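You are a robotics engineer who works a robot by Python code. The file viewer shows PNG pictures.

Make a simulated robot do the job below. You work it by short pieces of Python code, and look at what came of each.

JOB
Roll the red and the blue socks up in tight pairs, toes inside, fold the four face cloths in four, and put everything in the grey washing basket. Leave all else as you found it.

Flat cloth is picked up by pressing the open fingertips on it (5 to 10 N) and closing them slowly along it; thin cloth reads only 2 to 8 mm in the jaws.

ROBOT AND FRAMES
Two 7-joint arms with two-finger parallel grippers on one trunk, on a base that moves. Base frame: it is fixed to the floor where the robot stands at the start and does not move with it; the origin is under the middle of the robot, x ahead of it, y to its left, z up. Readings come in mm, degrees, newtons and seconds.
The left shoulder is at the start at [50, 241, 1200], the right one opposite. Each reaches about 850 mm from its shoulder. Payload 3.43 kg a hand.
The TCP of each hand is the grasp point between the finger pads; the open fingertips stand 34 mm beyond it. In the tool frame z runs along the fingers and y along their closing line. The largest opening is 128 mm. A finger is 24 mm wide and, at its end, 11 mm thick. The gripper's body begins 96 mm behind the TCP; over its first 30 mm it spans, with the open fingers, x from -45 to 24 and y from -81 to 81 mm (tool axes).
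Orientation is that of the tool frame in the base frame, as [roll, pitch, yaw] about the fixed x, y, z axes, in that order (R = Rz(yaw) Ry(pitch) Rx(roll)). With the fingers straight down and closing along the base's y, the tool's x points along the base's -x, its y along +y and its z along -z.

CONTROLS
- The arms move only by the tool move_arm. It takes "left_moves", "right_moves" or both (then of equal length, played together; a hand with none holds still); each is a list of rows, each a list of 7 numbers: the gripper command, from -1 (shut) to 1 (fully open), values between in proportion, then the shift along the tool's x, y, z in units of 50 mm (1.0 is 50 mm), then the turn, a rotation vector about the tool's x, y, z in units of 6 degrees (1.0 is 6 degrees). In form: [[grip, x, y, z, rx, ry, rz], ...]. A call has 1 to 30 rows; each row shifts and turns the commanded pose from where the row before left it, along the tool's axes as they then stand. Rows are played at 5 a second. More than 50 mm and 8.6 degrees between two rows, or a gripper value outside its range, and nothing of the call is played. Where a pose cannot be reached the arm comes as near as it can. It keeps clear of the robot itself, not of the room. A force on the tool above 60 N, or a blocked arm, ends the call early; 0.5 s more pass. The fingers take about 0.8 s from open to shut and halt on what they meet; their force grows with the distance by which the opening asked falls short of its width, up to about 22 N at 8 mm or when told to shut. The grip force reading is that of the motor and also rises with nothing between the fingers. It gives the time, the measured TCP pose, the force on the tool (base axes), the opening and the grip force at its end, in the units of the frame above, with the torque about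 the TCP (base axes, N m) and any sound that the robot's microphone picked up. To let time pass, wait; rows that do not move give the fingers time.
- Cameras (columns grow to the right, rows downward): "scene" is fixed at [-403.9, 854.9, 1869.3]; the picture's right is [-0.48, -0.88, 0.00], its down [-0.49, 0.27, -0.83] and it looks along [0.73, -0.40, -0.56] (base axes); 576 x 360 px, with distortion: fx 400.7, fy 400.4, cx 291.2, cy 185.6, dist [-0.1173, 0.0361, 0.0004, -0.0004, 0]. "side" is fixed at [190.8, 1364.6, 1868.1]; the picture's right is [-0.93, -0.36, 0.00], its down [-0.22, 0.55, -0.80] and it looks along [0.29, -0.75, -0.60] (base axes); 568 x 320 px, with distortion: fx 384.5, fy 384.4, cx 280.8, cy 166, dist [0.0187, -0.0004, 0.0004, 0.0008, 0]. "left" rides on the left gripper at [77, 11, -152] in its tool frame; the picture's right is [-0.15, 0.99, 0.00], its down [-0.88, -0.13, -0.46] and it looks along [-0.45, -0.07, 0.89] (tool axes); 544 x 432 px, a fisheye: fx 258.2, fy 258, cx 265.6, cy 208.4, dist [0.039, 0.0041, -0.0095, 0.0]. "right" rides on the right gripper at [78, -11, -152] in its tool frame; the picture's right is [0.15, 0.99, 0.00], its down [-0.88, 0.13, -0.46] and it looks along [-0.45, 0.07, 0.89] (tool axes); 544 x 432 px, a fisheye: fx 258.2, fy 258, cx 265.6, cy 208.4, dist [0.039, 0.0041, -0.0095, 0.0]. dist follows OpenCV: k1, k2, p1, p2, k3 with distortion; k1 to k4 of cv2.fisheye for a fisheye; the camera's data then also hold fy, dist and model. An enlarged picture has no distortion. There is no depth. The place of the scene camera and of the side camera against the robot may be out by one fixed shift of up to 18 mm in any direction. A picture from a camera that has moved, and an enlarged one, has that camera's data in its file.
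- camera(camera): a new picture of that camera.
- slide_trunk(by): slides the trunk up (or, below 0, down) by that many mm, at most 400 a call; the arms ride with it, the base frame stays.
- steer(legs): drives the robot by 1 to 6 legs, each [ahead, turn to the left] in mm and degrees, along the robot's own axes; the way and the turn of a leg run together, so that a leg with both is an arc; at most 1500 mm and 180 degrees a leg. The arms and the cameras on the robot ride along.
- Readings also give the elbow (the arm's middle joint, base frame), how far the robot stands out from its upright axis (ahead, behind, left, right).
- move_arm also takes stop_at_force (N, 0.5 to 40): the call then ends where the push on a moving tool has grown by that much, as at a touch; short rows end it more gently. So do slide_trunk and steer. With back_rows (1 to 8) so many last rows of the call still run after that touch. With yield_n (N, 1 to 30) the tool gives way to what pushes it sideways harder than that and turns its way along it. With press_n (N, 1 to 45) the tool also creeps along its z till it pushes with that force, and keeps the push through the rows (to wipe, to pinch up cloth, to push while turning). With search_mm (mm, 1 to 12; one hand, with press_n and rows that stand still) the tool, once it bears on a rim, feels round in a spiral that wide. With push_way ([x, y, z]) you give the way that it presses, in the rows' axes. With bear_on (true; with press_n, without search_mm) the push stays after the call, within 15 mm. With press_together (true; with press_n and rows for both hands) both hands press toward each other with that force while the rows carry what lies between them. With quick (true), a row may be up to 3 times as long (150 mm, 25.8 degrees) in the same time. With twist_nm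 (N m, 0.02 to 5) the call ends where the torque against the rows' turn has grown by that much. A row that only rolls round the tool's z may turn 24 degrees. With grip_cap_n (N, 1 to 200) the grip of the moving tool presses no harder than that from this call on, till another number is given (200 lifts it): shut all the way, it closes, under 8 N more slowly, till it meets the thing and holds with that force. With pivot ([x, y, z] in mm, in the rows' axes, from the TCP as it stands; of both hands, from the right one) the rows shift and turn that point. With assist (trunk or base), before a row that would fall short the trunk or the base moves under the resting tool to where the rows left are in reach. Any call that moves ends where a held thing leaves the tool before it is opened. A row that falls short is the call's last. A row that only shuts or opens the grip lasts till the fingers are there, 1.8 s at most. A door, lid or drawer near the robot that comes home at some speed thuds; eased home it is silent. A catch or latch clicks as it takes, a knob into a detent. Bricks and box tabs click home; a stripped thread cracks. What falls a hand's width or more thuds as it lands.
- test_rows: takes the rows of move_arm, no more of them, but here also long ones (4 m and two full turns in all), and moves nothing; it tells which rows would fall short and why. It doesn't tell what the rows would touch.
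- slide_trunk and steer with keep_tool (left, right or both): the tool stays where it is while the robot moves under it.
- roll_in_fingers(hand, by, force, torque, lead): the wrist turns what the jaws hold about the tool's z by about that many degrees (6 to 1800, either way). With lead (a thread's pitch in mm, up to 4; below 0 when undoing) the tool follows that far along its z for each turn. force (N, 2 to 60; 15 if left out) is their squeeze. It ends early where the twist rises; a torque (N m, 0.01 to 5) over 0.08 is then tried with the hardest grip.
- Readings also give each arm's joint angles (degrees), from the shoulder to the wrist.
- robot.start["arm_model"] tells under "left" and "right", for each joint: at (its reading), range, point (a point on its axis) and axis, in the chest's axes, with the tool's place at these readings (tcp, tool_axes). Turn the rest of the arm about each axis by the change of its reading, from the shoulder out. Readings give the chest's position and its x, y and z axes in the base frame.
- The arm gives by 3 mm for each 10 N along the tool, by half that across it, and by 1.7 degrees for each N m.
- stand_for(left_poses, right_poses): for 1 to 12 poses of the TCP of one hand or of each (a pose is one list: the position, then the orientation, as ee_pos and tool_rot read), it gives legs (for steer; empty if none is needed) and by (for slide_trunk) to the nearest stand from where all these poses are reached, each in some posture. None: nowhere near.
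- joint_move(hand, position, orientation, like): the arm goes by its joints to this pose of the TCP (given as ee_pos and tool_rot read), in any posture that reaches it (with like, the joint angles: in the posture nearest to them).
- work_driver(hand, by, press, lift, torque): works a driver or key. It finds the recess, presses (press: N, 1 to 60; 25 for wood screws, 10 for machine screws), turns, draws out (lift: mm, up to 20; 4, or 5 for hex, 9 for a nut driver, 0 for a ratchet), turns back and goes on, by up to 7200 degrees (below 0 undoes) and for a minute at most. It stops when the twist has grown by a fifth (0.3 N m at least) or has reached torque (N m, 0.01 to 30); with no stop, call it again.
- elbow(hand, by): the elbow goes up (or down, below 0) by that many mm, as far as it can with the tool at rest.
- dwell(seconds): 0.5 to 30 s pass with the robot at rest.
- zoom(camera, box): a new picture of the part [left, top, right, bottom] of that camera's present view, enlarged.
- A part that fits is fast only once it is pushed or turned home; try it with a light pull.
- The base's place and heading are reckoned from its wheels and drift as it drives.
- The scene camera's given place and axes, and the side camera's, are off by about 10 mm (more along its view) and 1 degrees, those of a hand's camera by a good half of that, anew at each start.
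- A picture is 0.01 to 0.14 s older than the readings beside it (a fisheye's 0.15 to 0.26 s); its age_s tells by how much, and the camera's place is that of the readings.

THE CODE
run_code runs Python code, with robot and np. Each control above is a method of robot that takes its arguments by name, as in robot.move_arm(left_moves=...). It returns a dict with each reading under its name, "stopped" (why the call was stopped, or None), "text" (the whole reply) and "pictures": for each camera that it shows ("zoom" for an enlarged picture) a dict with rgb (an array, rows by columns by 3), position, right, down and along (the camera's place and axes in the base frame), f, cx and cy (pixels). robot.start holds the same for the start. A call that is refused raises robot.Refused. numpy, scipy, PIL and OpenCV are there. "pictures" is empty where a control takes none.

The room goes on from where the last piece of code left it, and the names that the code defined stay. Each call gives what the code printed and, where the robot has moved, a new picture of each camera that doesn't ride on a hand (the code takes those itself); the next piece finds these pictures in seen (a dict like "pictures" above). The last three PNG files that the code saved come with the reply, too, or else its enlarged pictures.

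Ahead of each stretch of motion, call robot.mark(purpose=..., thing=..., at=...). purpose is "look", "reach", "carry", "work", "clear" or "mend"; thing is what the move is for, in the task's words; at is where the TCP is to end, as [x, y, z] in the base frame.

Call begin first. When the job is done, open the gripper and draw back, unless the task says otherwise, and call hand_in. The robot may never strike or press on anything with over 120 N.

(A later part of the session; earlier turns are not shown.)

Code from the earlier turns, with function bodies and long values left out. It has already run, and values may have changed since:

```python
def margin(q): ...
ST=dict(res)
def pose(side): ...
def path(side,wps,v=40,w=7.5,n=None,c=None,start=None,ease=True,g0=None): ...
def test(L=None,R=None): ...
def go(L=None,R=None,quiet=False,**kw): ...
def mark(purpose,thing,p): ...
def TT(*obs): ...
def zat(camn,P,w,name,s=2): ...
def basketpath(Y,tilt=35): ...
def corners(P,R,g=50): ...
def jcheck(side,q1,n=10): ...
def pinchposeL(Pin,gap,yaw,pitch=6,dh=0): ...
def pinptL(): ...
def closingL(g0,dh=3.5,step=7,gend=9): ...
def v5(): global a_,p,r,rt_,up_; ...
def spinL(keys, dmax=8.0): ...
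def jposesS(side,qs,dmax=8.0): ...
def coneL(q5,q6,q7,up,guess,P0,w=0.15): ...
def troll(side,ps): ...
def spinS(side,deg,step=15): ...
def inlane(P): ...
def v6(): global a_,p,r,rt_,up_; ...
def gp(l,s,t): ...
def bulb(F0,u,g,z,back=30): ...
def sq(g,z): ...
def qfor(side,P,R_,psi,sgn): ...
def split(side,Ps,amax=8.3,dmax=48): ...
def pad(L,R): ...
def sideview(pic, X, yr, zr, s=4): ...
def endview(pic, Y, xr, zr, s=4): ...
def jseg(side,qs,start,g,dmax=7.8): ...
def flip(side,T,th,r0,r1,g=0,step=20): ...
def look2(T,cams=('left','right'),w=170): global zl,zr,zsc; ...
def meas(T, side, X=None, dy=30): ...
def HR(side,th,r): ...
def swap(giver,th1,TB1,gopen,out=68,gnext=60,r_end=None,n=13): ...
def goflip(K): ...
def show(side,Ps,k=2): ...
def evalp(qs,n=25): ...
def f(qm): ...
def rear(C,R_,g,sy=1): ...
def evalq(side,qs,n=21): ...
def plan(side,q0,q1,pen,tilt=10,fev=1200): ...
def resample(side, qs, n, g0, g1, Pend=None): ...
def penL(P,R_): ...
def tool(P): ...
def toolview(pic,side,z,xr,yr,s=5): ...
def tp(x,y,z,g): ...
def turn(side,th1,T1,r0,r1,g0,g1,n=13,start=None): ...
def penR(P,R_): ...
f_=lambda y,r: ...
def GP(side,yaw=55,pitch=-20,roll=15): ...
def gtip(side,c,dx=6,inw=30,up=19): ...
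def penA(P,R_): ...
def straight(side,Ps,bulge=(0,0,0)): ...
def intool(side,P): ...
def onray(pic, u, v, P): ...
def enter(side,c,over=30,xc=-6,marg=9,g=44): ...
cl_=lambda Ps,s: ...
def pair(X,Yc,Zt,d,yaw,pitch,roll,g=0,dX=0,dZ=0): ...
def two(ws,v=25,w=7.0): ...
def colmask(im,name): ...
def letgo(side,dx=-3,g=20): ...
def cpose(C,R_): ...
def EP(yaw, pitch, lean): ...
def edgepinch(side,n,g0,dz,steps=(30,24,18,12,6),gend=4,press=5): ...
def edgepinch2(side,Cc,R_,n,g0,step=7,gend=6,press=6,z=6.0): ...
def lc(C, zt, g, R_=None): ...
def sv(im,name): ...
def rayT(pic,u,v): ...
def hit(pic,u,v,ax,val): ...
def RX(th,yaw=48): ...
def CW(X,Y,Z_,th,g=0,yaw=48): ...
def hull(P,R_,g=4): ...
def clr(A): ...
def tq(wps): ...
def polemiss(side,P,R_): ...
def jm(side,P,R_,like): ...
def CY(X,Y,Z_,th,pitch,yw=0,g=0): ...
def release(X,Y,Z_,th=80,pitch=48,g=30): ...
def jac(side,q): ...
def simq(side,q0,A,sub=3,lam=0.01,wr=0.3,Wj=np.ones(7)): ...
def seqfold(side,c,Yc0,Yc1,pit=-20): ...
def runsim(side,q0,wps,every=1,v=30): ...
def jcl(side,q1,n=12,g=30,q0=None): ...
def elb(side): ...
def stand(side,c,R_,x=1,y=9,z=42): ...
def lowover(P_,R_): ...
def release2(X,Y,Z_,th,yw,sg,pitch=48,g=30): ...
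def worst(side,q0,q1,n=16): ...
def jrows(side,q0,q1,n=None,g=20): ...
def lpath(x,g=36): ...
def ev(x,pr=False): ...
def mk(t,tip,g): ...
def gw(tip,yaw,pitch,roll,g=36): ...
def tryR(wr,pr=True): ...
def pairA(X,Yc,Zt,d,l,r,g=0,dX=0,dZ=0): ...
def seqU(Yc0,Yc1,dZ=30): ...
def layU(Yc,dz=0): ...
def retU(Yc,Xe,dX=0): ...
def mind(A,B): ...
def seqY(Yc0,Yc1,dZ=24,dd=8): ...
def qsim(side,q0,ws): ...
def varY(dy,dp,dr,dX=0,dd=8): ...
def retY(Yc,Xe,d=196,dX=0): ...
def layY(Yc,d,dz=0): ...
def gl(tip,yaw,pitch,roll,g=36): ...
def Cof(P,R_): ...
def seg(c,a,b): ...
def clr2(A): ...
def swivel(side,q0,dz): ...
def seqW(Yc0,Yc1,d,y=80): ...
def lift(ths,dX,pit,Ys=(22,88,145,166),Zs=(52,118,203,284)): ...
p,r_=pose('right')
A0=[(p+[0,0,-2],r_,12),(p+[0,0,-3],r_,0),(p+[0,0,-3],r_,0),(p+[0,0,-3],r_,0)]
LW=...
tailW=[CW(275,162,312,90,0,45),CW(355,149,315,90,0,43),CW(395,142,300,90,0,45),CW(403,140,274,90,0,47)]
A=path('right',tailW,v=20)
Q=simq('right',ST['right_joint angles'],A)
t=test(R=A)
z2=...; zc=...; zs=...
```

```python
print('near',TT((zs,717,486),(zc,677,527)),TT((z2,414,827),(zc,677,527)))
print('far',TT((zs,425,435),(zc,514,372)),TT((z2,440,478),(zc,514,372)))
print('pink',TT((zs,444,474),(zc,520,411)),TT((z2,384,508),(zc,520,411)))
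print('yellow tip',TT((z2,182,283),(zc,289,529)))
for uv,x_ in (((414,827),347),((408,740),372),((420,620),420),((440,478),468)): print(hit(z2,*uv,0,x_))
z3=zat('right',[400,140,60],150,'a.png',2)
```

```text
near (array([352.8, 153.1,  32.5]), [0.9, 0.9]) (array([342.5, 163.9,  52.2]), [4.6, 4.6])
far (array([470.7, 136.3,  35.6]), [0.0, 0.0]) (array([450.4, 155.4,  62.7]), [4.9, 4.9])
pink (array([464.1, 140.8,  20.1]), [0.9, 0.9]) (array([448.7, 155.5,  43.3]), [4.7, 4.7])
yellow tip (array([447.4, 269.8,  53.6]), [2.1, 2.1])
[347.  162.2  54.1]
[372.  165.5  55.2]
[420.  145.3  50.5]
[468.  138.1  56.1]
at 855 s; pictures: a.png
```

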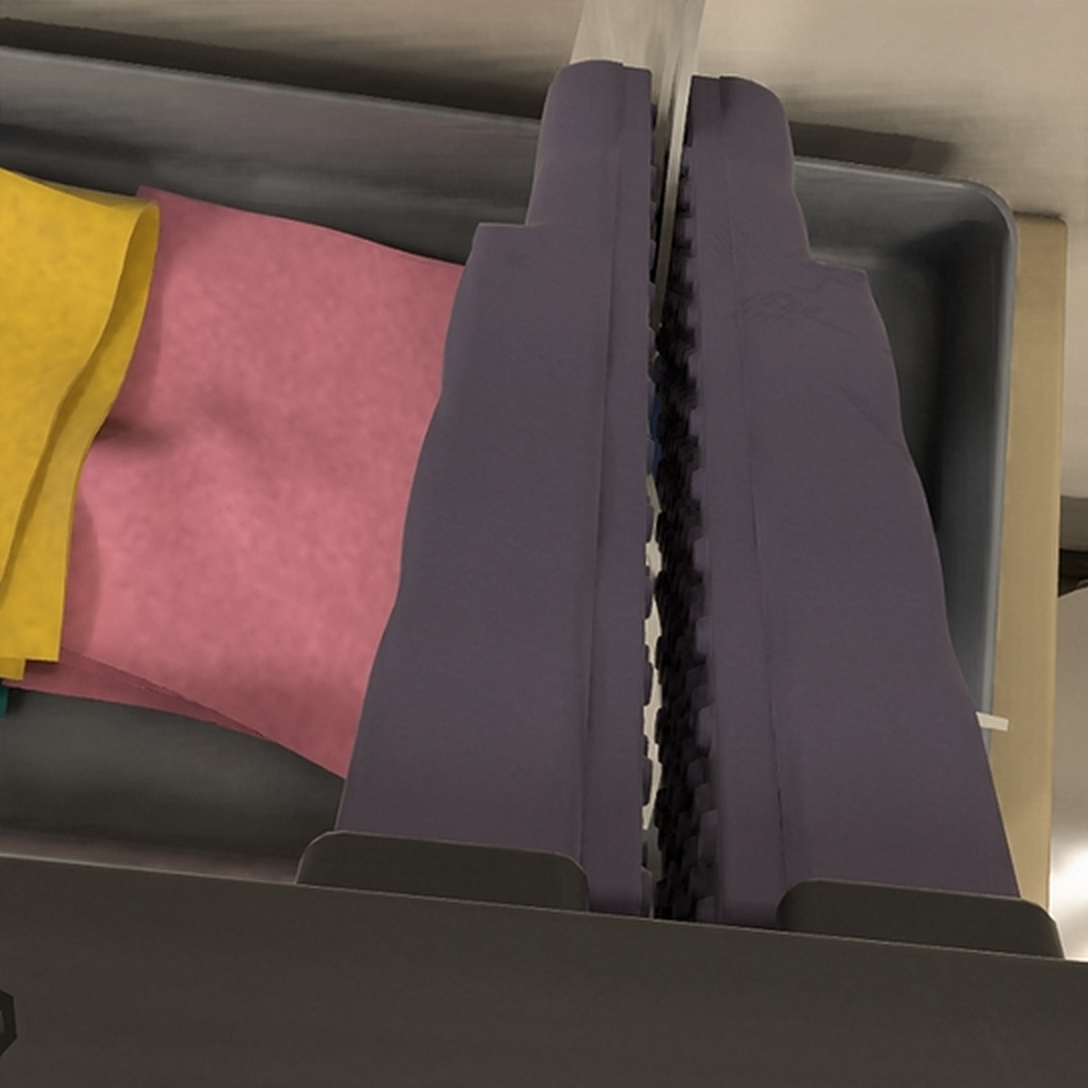

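```python
lay=[CW(403,157,253,90,0,47),CW(403,176,235,90,0,47),CW(403,201,213,90,0,47),CW(403,231,177,90,0,47),CW(403,257,136,90,0,47)]
A=path('right',lay,v=15); Q=simq('right',ST['right_joint angles'],A); print(len(A),clr2(A),Q[-1].round(),min(map(margin,Q))); t=test(R=A)
if 'every row' in t and min(clr2(A))>10:
    mark('work','white face cloth',A[-1][0]); r=go(R=A)
    zs=zat('side',[400,210,60],100,'a.png',2); zc=zat('scene',[400,200,50],100,'b.png',2); z3=zat('right',[400,200,20],220,'c.png',2)
```

```text
14 [42, 46, 48, 48, 42, 34, 27, 20, 16, 17, 23, 31, 39, 44] [  85.   15.  -88.   71. -133.   67.   65.] 30.72502337065805
test 14 rows: every row is in reach
L p [160.8 443.4 181. ] z [ 0.54 -0.69 -0.47] x [0.83 0.51 0.22] F [-4.3  1.2  3.4] gap 36.0 gf 0.0 q [  47.   68.  -59.  127. -112.   30.   80.]
R p [388.3 257.6 169.7] z [ 0.68  0.01 -0.73] x [ 0.73 -0.    0.68] F [ 0.6 -1.2  0.7] gap 2.7 gf 22.3 q [  85.   15.  -88.   71. -132.   67.   65.]
t 858.5 stopped None chestz 1130.2 {}
at 859 s; pictures: scene, side, a.png, b.png, c.png
```

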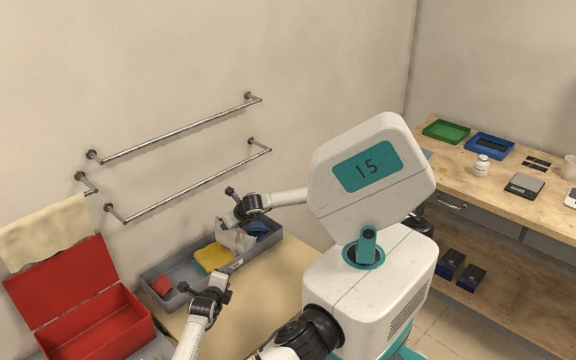

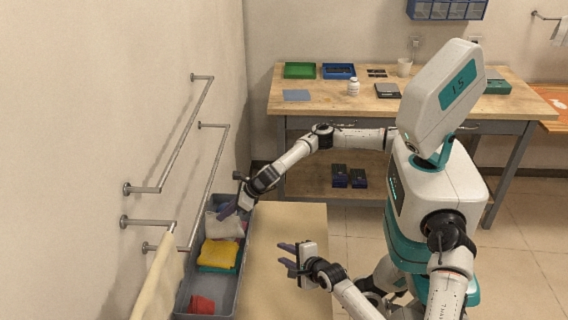

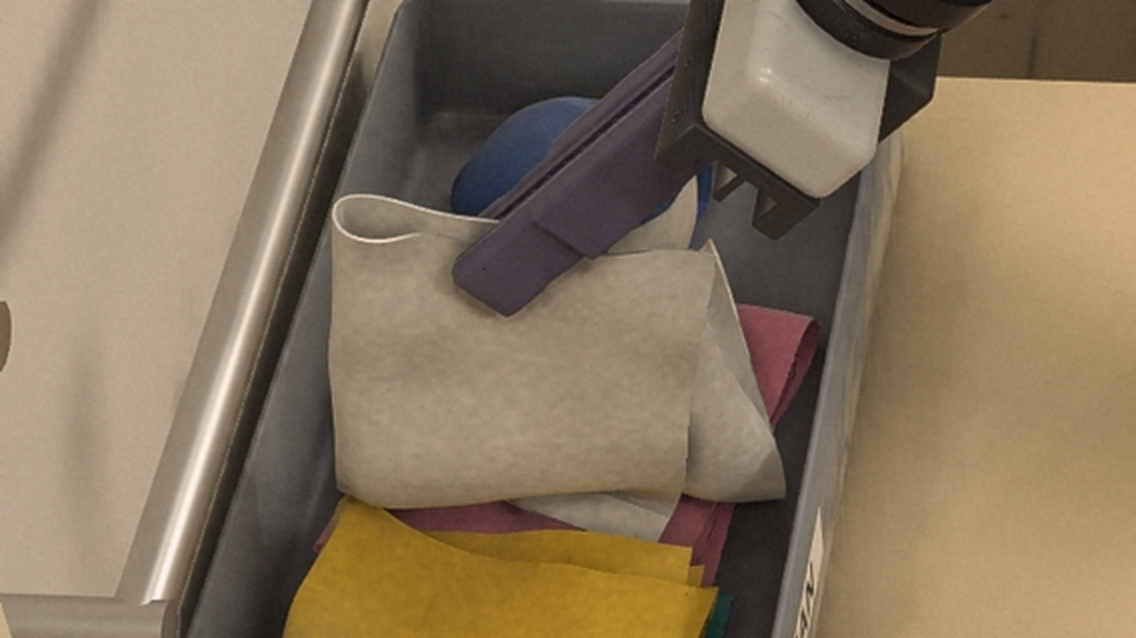

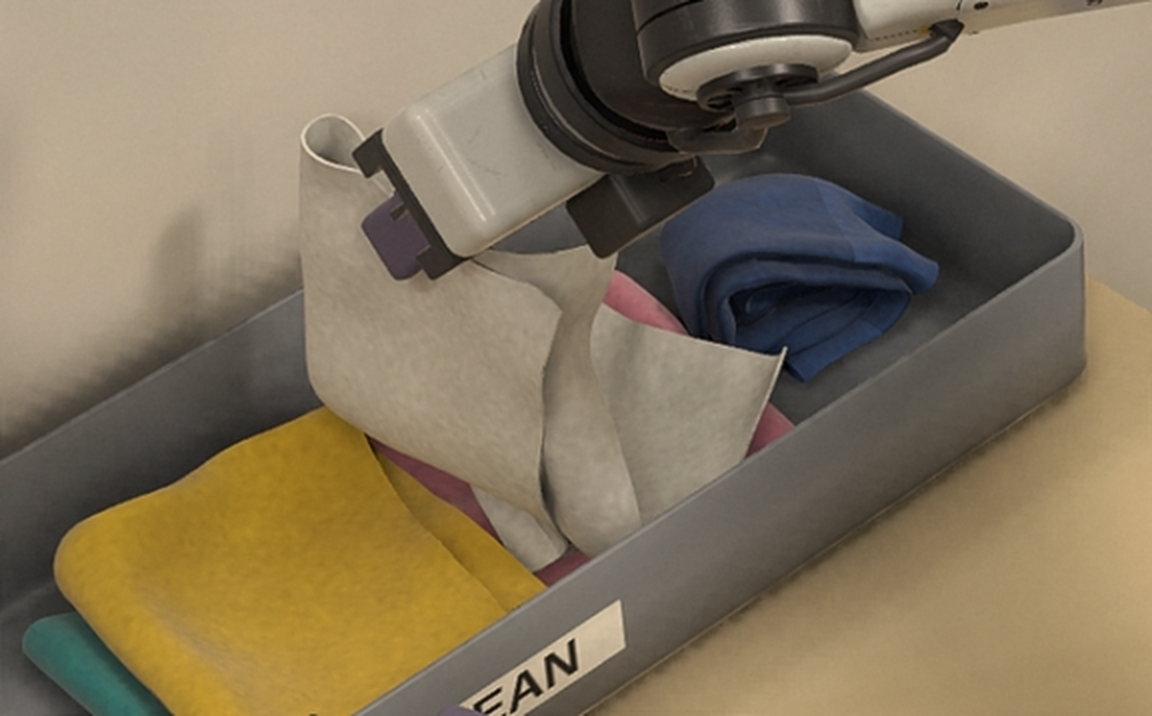

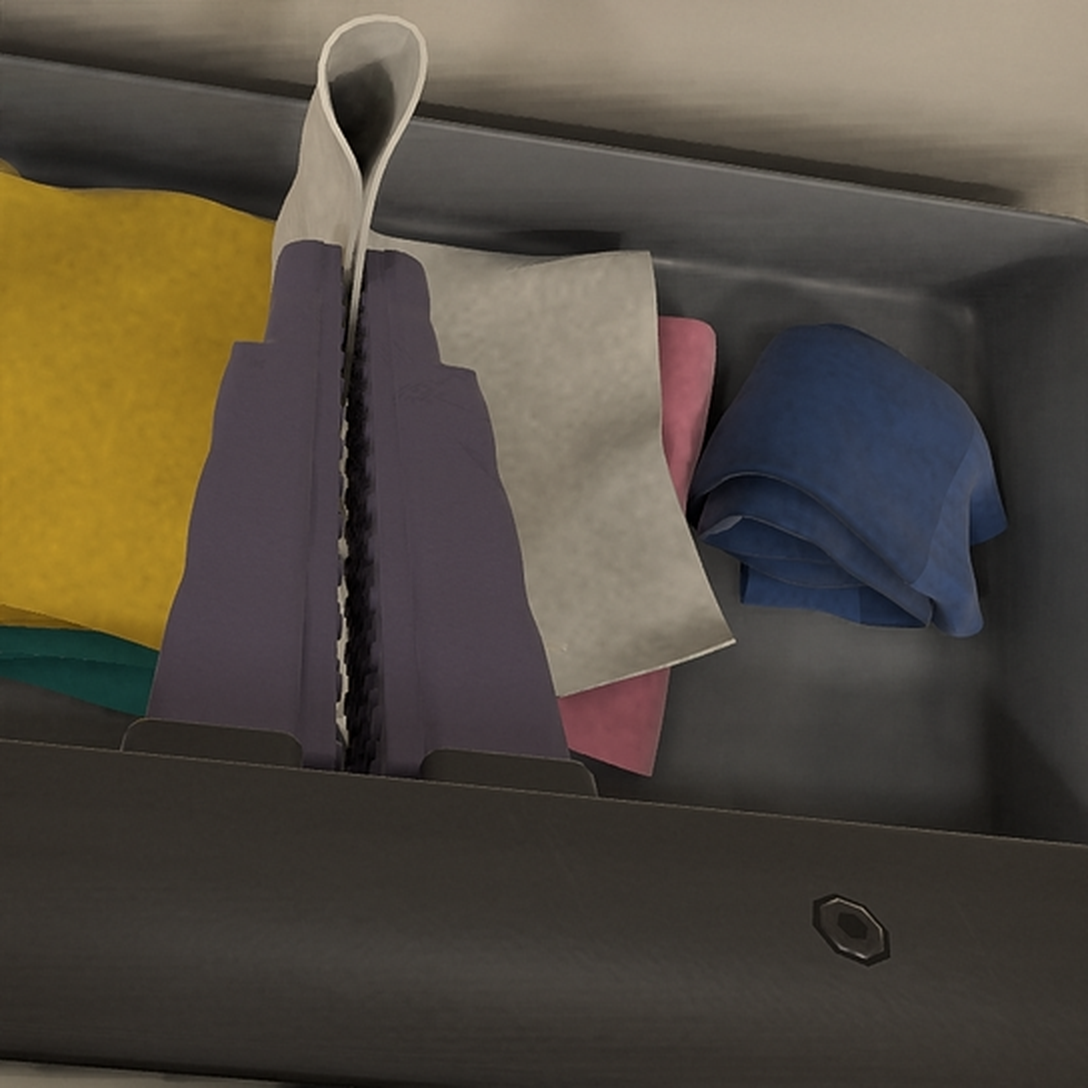

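```python
z2=zat('left',[400,240,50],110,'a.png',2); zs=zat('side',[380,240,30],45,'b.png',2); zc=zat('scene',[375,240,30],45,'c.png',2)
```

```text
at 859 s; pictures: a.png, b.png, c.png
```

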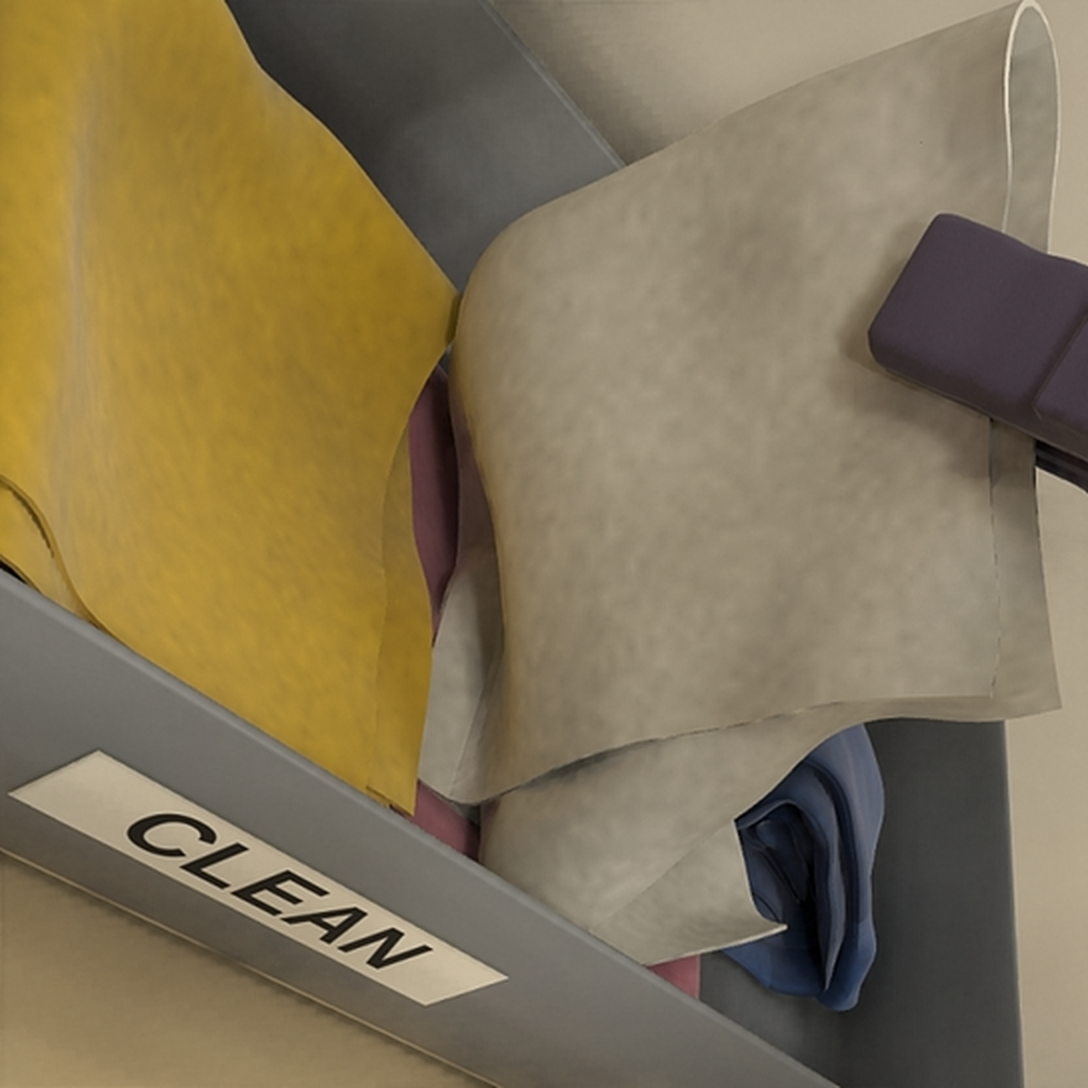

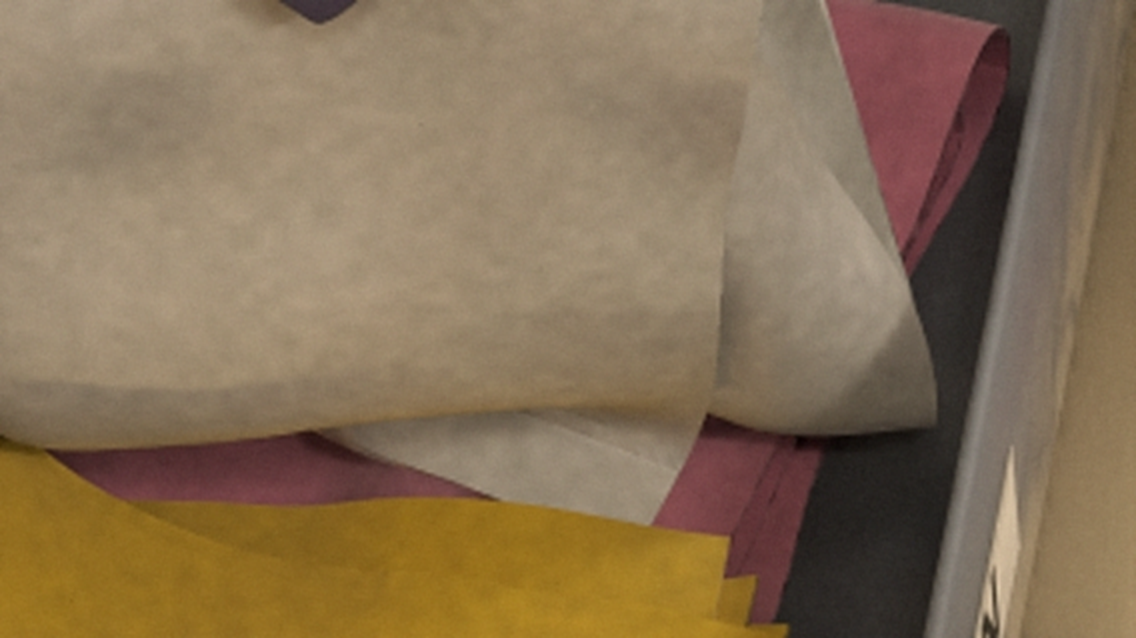

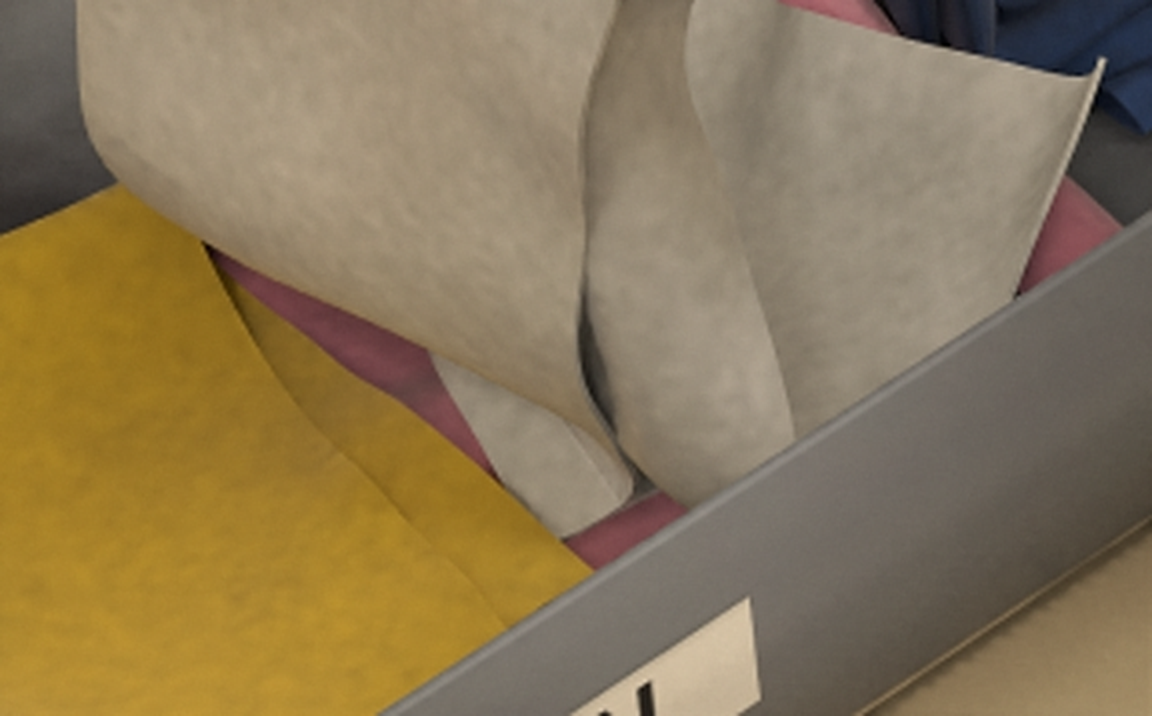

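```python
up=[CW(401,238,180,90,0,47),CW(399,218,236,90,0,46),CW(397,226,278,90,0,45),CW(397,275,291,88,0,45),CW(398,355,291,83,0,45),CW(399,410,285,78,0,46),CW(400,428,265,77,0,47)]
A=path('right',up,v=24); Q=simq('right',ST['right_joint angles'],A); print(len(A),clr2(A),Q[-1].round(),min(map(margin,Q))); print(min(mind([(pose('left')[0],pose('left')[1],36)]*len(A),A)))
scr=[CW(400,428,238,77,0,47),CW(400,395,236,80,0,47),CW(400,330,236,86,0,47),CW(400,270,234,90,0,47),CW(400,225,222,90,0,47)]
test(R=up+scr); q=runsim('right',Q[-1],scr)
print(hit(z3,651,251,2,30),hit(z3,735,642,2,45))
```

```text
16 [36, 22, 20, 33, 51, 52, 40, 34, 32, 32, 31, 30, 30, 31, 37, 44] [  96.  -10.  -79.   45. -123.   68.   64.] 12.968566825654653
137
test 12 rows: every row is in reach
   [409. 426. 246.] [  93.   -9.  -81.   47. -125.   66.   66.] elb [ 44. 146. 396.] m 14 q2max -9 err 0 0
   [409. 394. 244.] [  93.   -4.  -82.   53. -125.   69.   66.] elb [ 48. 119. 396.] m 16 q2max -4 err 0 0
   [409. 329. 244.] [  94.    4.  -84.   62. -125.   73.   63.] elb [ 51.  73. 400.] m 22 q2max 4 err 0 0
   [409. 270. 242.] [  94.   12.  -85.   69. -125.   74.   60.] elb [ 48.  30. 400.] m 31 q2max 12 err 0 0
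   [409. 225. 230.] [  93.   20.  -85.   75. -125.   73.   59.] elb [ 40. -10. 392.] m 39 q2max 20 err 0 0
[482.6 159.1  30. ] [365.6 138.3  45. ]
at 859 s; pictures: scene, side
```

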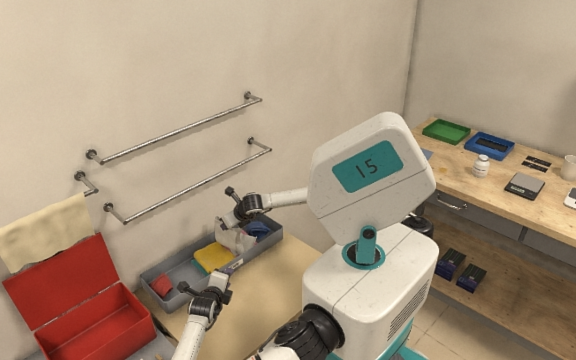

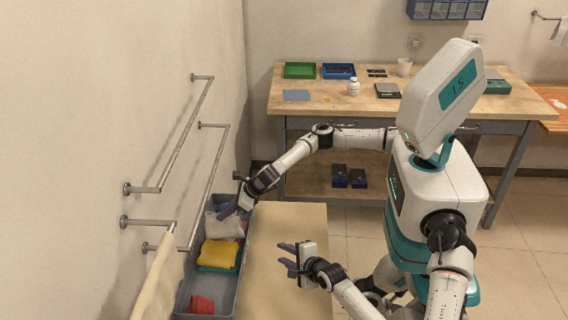

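```python
up[-2:]=[CW(399,408,286,79,0,46),CW(400,424,268,78,0,47)]
A=path('right',up,v=22); t=test(R=A)
if 'every row' in t:
    mark('mend','white face cloth',A[-1][0]); r=go(R=A)
    zs=zat('side',[400,380,110],140,'a.png',2); zc=zat('scene',[400,380,100],150,'b.png',2); z2=zat('left',[400,420,90],200,'c.png',2)
```

```text
test 17 rows: every row is in reach
L p [160.8 443.4 181. ] z [ 0.54 -0.69 -0.47] x [0.83 0.51 0.22] F [-4.3  1.2  3.2] gap 36.0 gf 0.0 q [  47.   68.  -59.  127. -112.   29.   80.]
R p [385.9 418.1 298.7] z [ 0.69  0.14 -0.71] x [ 0.73 -0.14  0.67] F [ 2.9 -2.1  1.2] gap 2.7 gf 21.8 q [  96.  -10.  -80.   44. -123.   68.   64.]
t 862.6 stopped None chestz 1130.9 {}
at 864 s; pictures: scene, side, a.png, b.png, c.png
```

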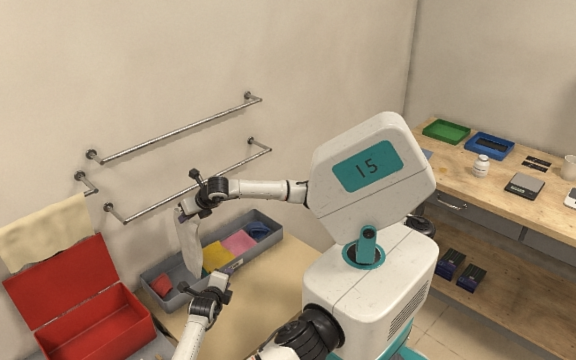

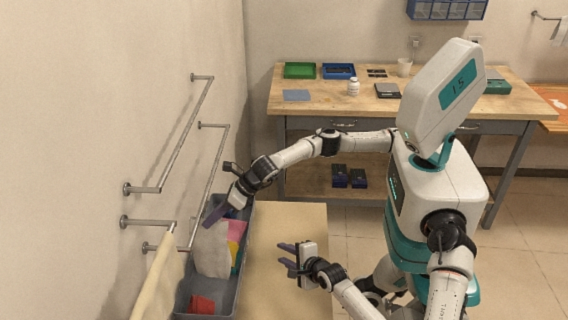

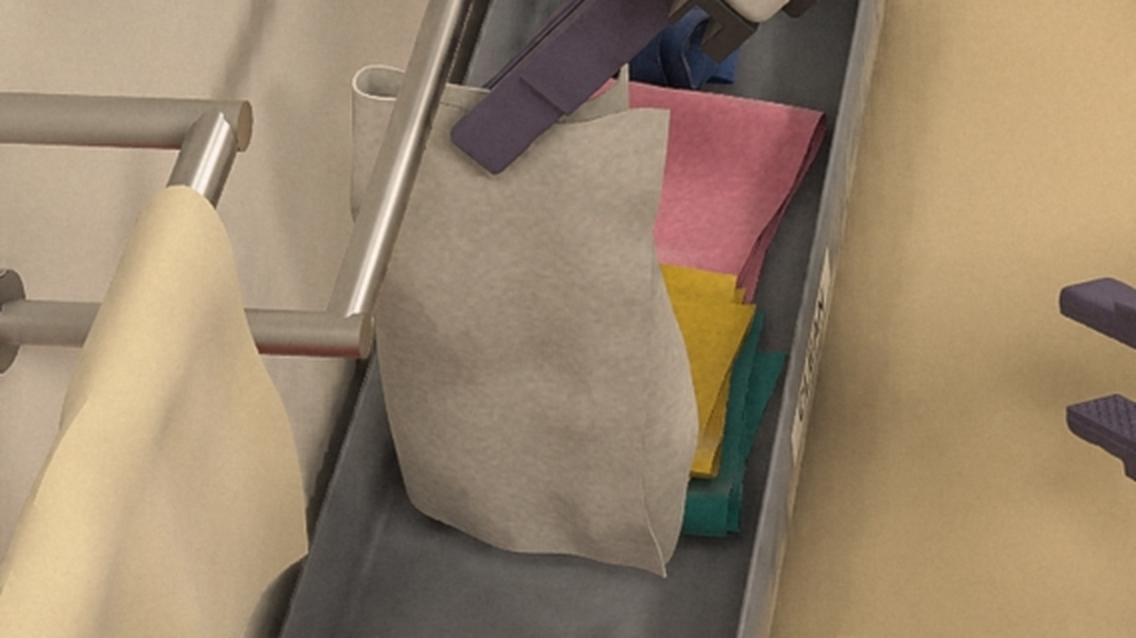

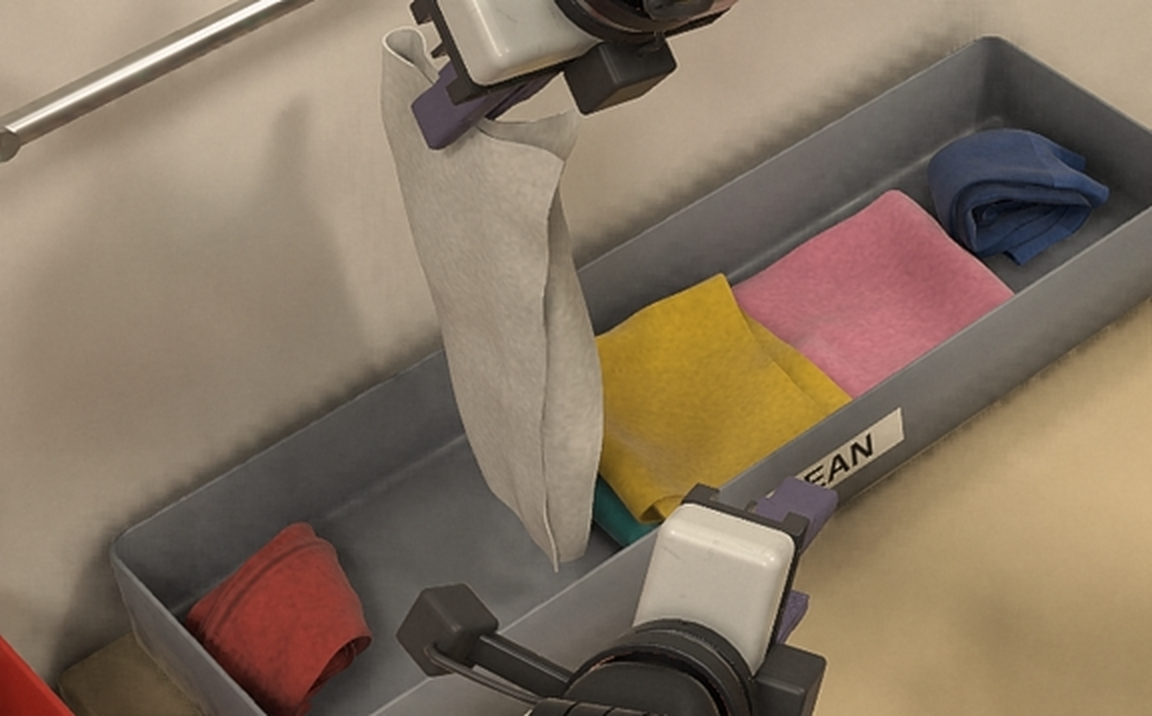

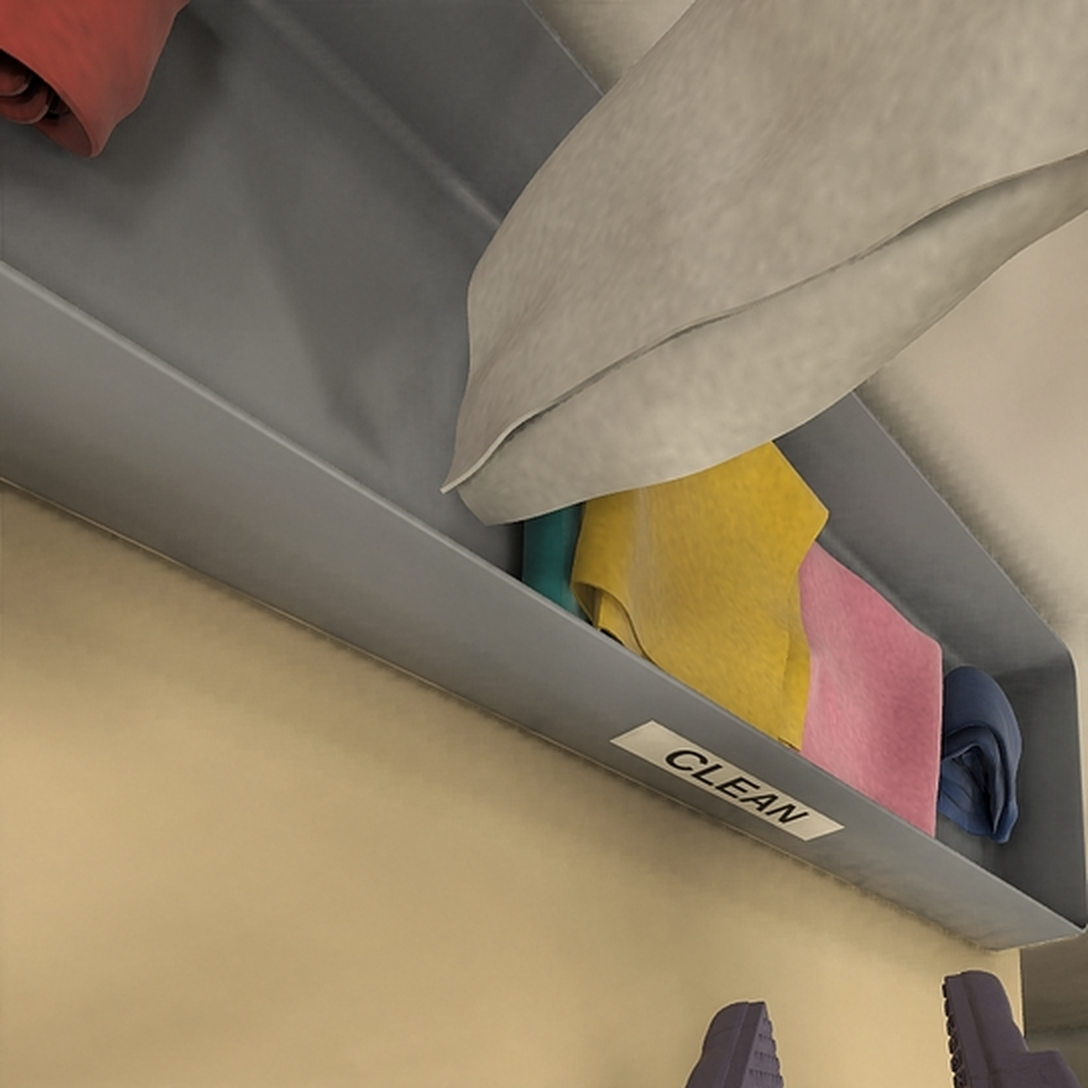

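```python
print('B',TT((zs,665,577),(zc,557,573)),TT((z2,442,490),(zc,557,573)),TT((z2,442,490),(zs,665,577)))
print('A',TT((z2,490,525),(zc,585,555)))
print('far',TT((zs,410,503),(z2,470,290)),TT((zs,505,550),(z2,468,385)))
print('yellow fold near',TT((z2,573,582),(zc,645,520)),'tip',TT((z2,828,512),(zc,724,274)))
z3=zat('right',[410,410,40],170,'a.png',2); z4=zat('left',[410,430,45],80,'b.png',2); z5=zat('side',[410,420,45],60,'c.png',2)
```

```text
B (array([357.2, 442.7,  26.9]), [0.1, 0.1]) (array([313.2, 465.8,  80.8]), [2.4, 2.4]) (array([357.2, 441.4,  32.3]), [4.1, 4.1])
A (array([325.7, 443.6,  65.9]), [2.3, 2.3])
far (array([481. , 398.7,  -2.1]), [7.4, 7.4]) (array([436.4, 409.4,  -2.6]), [1.7, 1.7])
yellow fold near (array([344.2, 399.5,  42.9]), [3.2, 3.2]) tip (array([448.6, 269.5,  51.7]), [2.5, 2.5])
at 865 s; pictures: a.png, b.png, c.png
```

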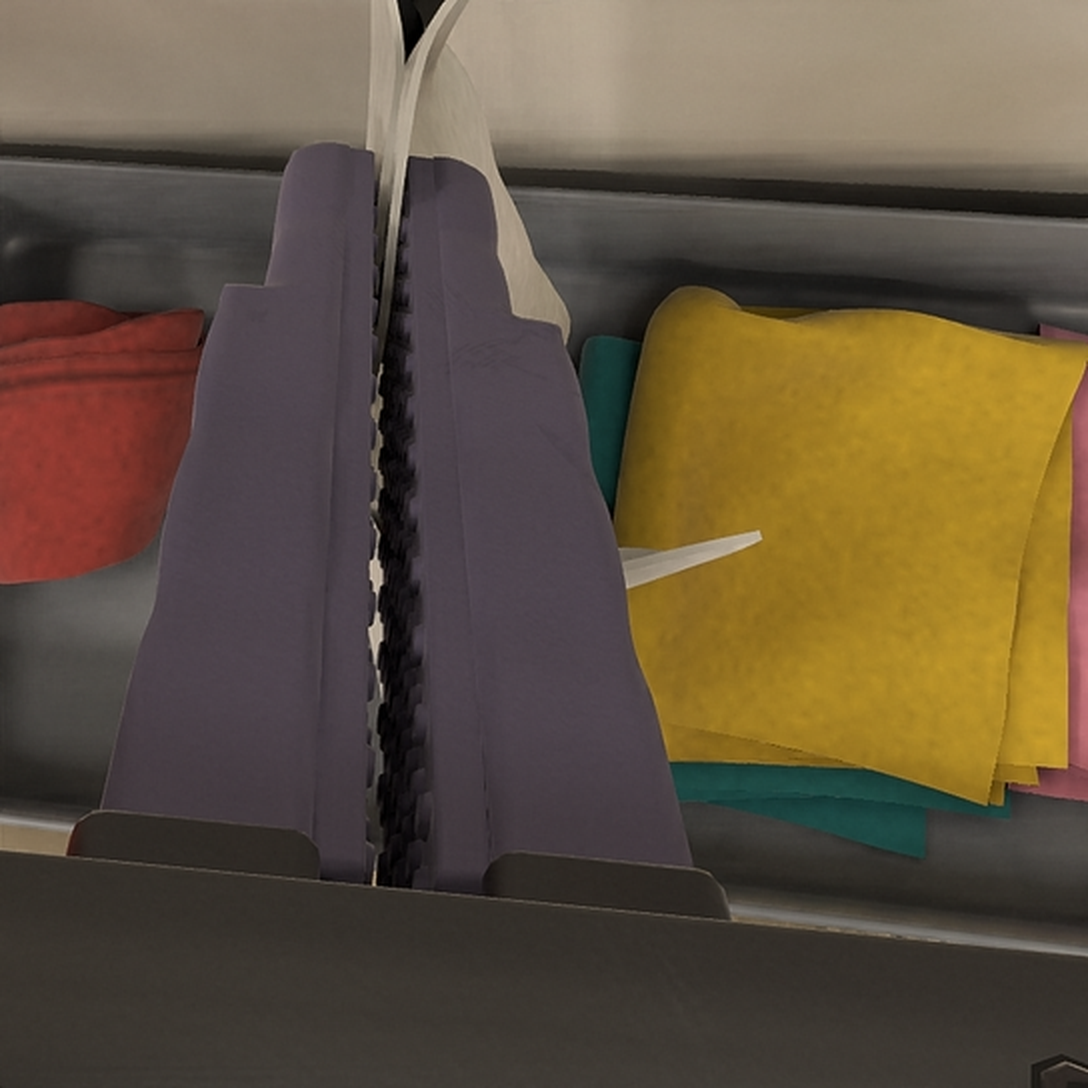

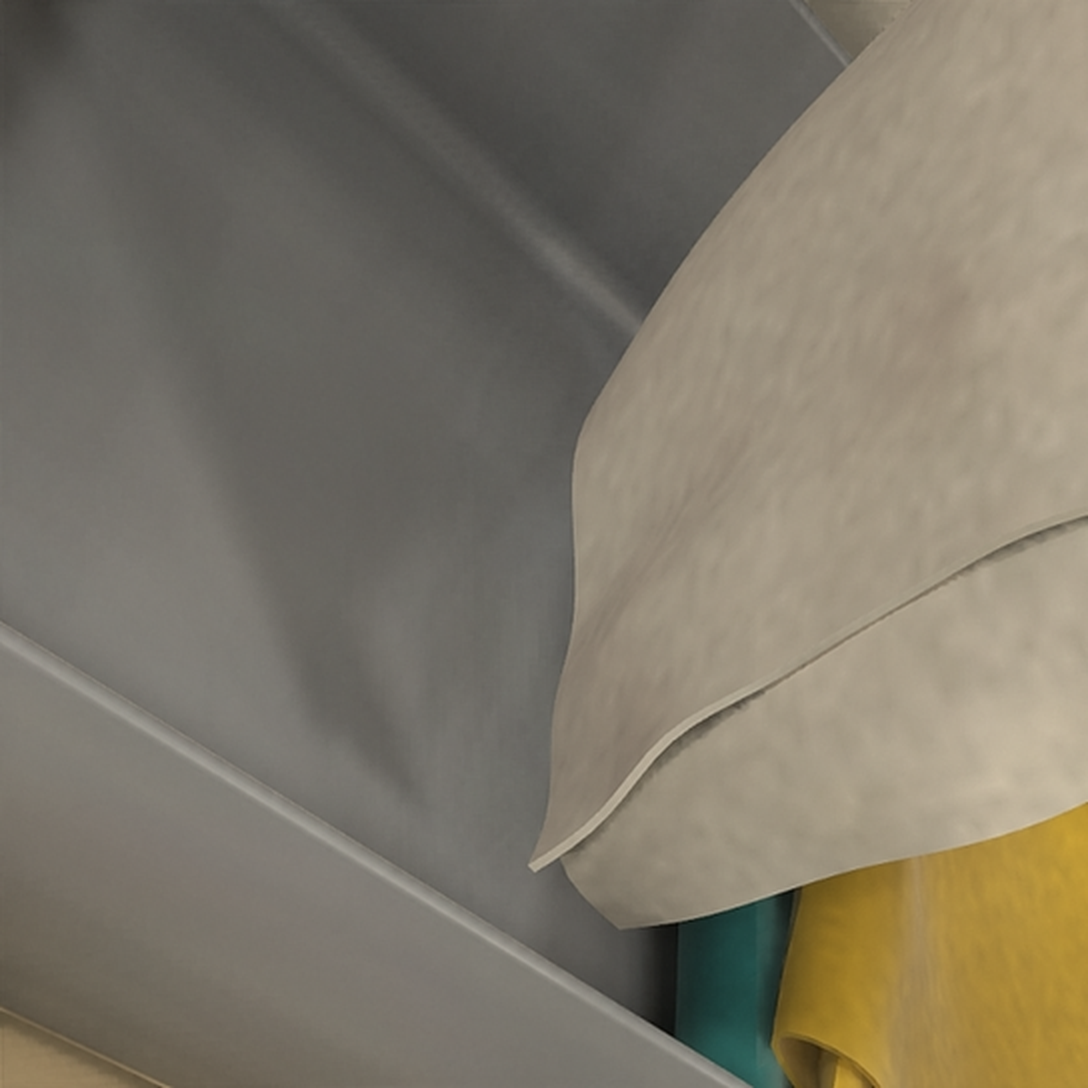

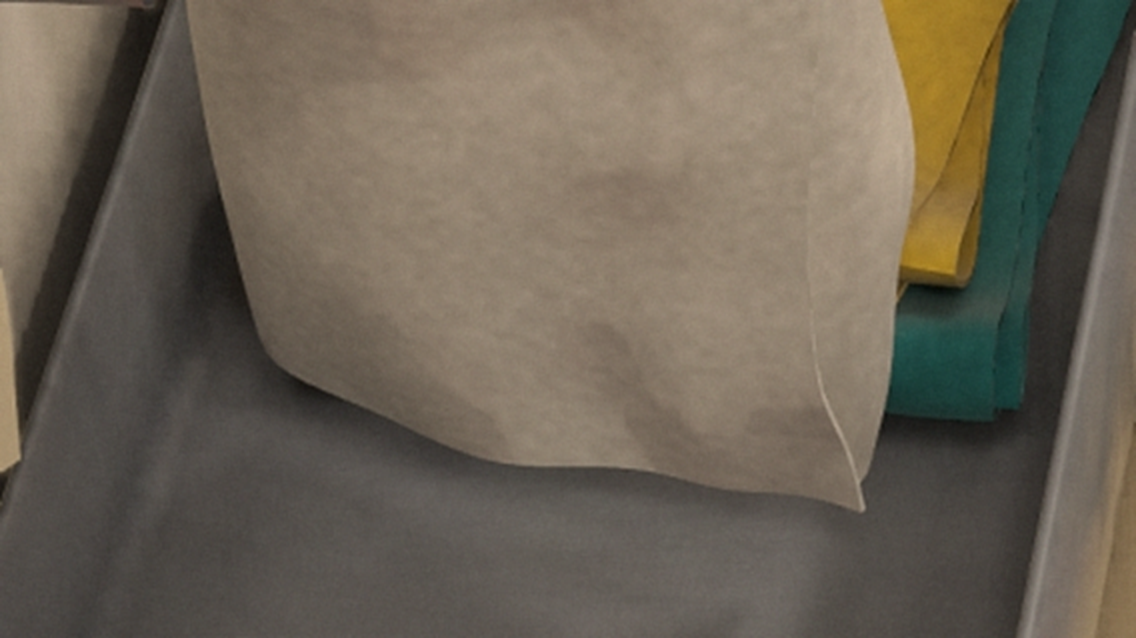

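```python
scr=[CW(401,433,252,77,0,47),CW(402,428,241,77,0,47),CW(402,395,238,80,0,47),CW(402,330,236,86,0,47),CW(402,270,234,90,0,47),CW(402,228,226,90,0,47)]
A=path('right',scr,v=15); Q=simq('right',ST['right_joint angles'],A); print(len(A),clr2(A),min(map(margin,Q))); t=test(R=A)
if 'every row' in t and min(clr2(A))>12:
    mark('work','white face cloth',A[-1][0]); r=go(R=A)
    zs=zat('side',[400,280,70],100,'a.png',2); zc=zat('scene',[400,280,60],100,'b.png',2); z2=zat('left',[400,280,60],140,'c.png',2)
```

```text
16 [47, 46, 43, 43, 44, 44, 45, 45, 46, 46, 46, 46, 46, 44, 42, 41] 11.911278885683766
test 16 rows: every row is in reach
L p [160.8 443.4 181. ] z [ 0.54 -0.69 -0.47] x [0.83 0.51 0.22] F [-4.4  1.   2.7] gap 36.0 gf 0.1 q [  47.   68.  -59.  127. -112.   29.   80.]
R p [387.8 227.5 258.9] z [ 0.68  0.01 -0.74] x [0.74 0.   0.68] F [3.  1.5 1.2] gap 2.7 gf 22.3 q [  93.   19.  -84.   74. -124.   73.   58.]
t 868.1 stopped None chestz 1130.9 {}
at 869 s; pictures: scene, side, a.png, b.png, c.png
```

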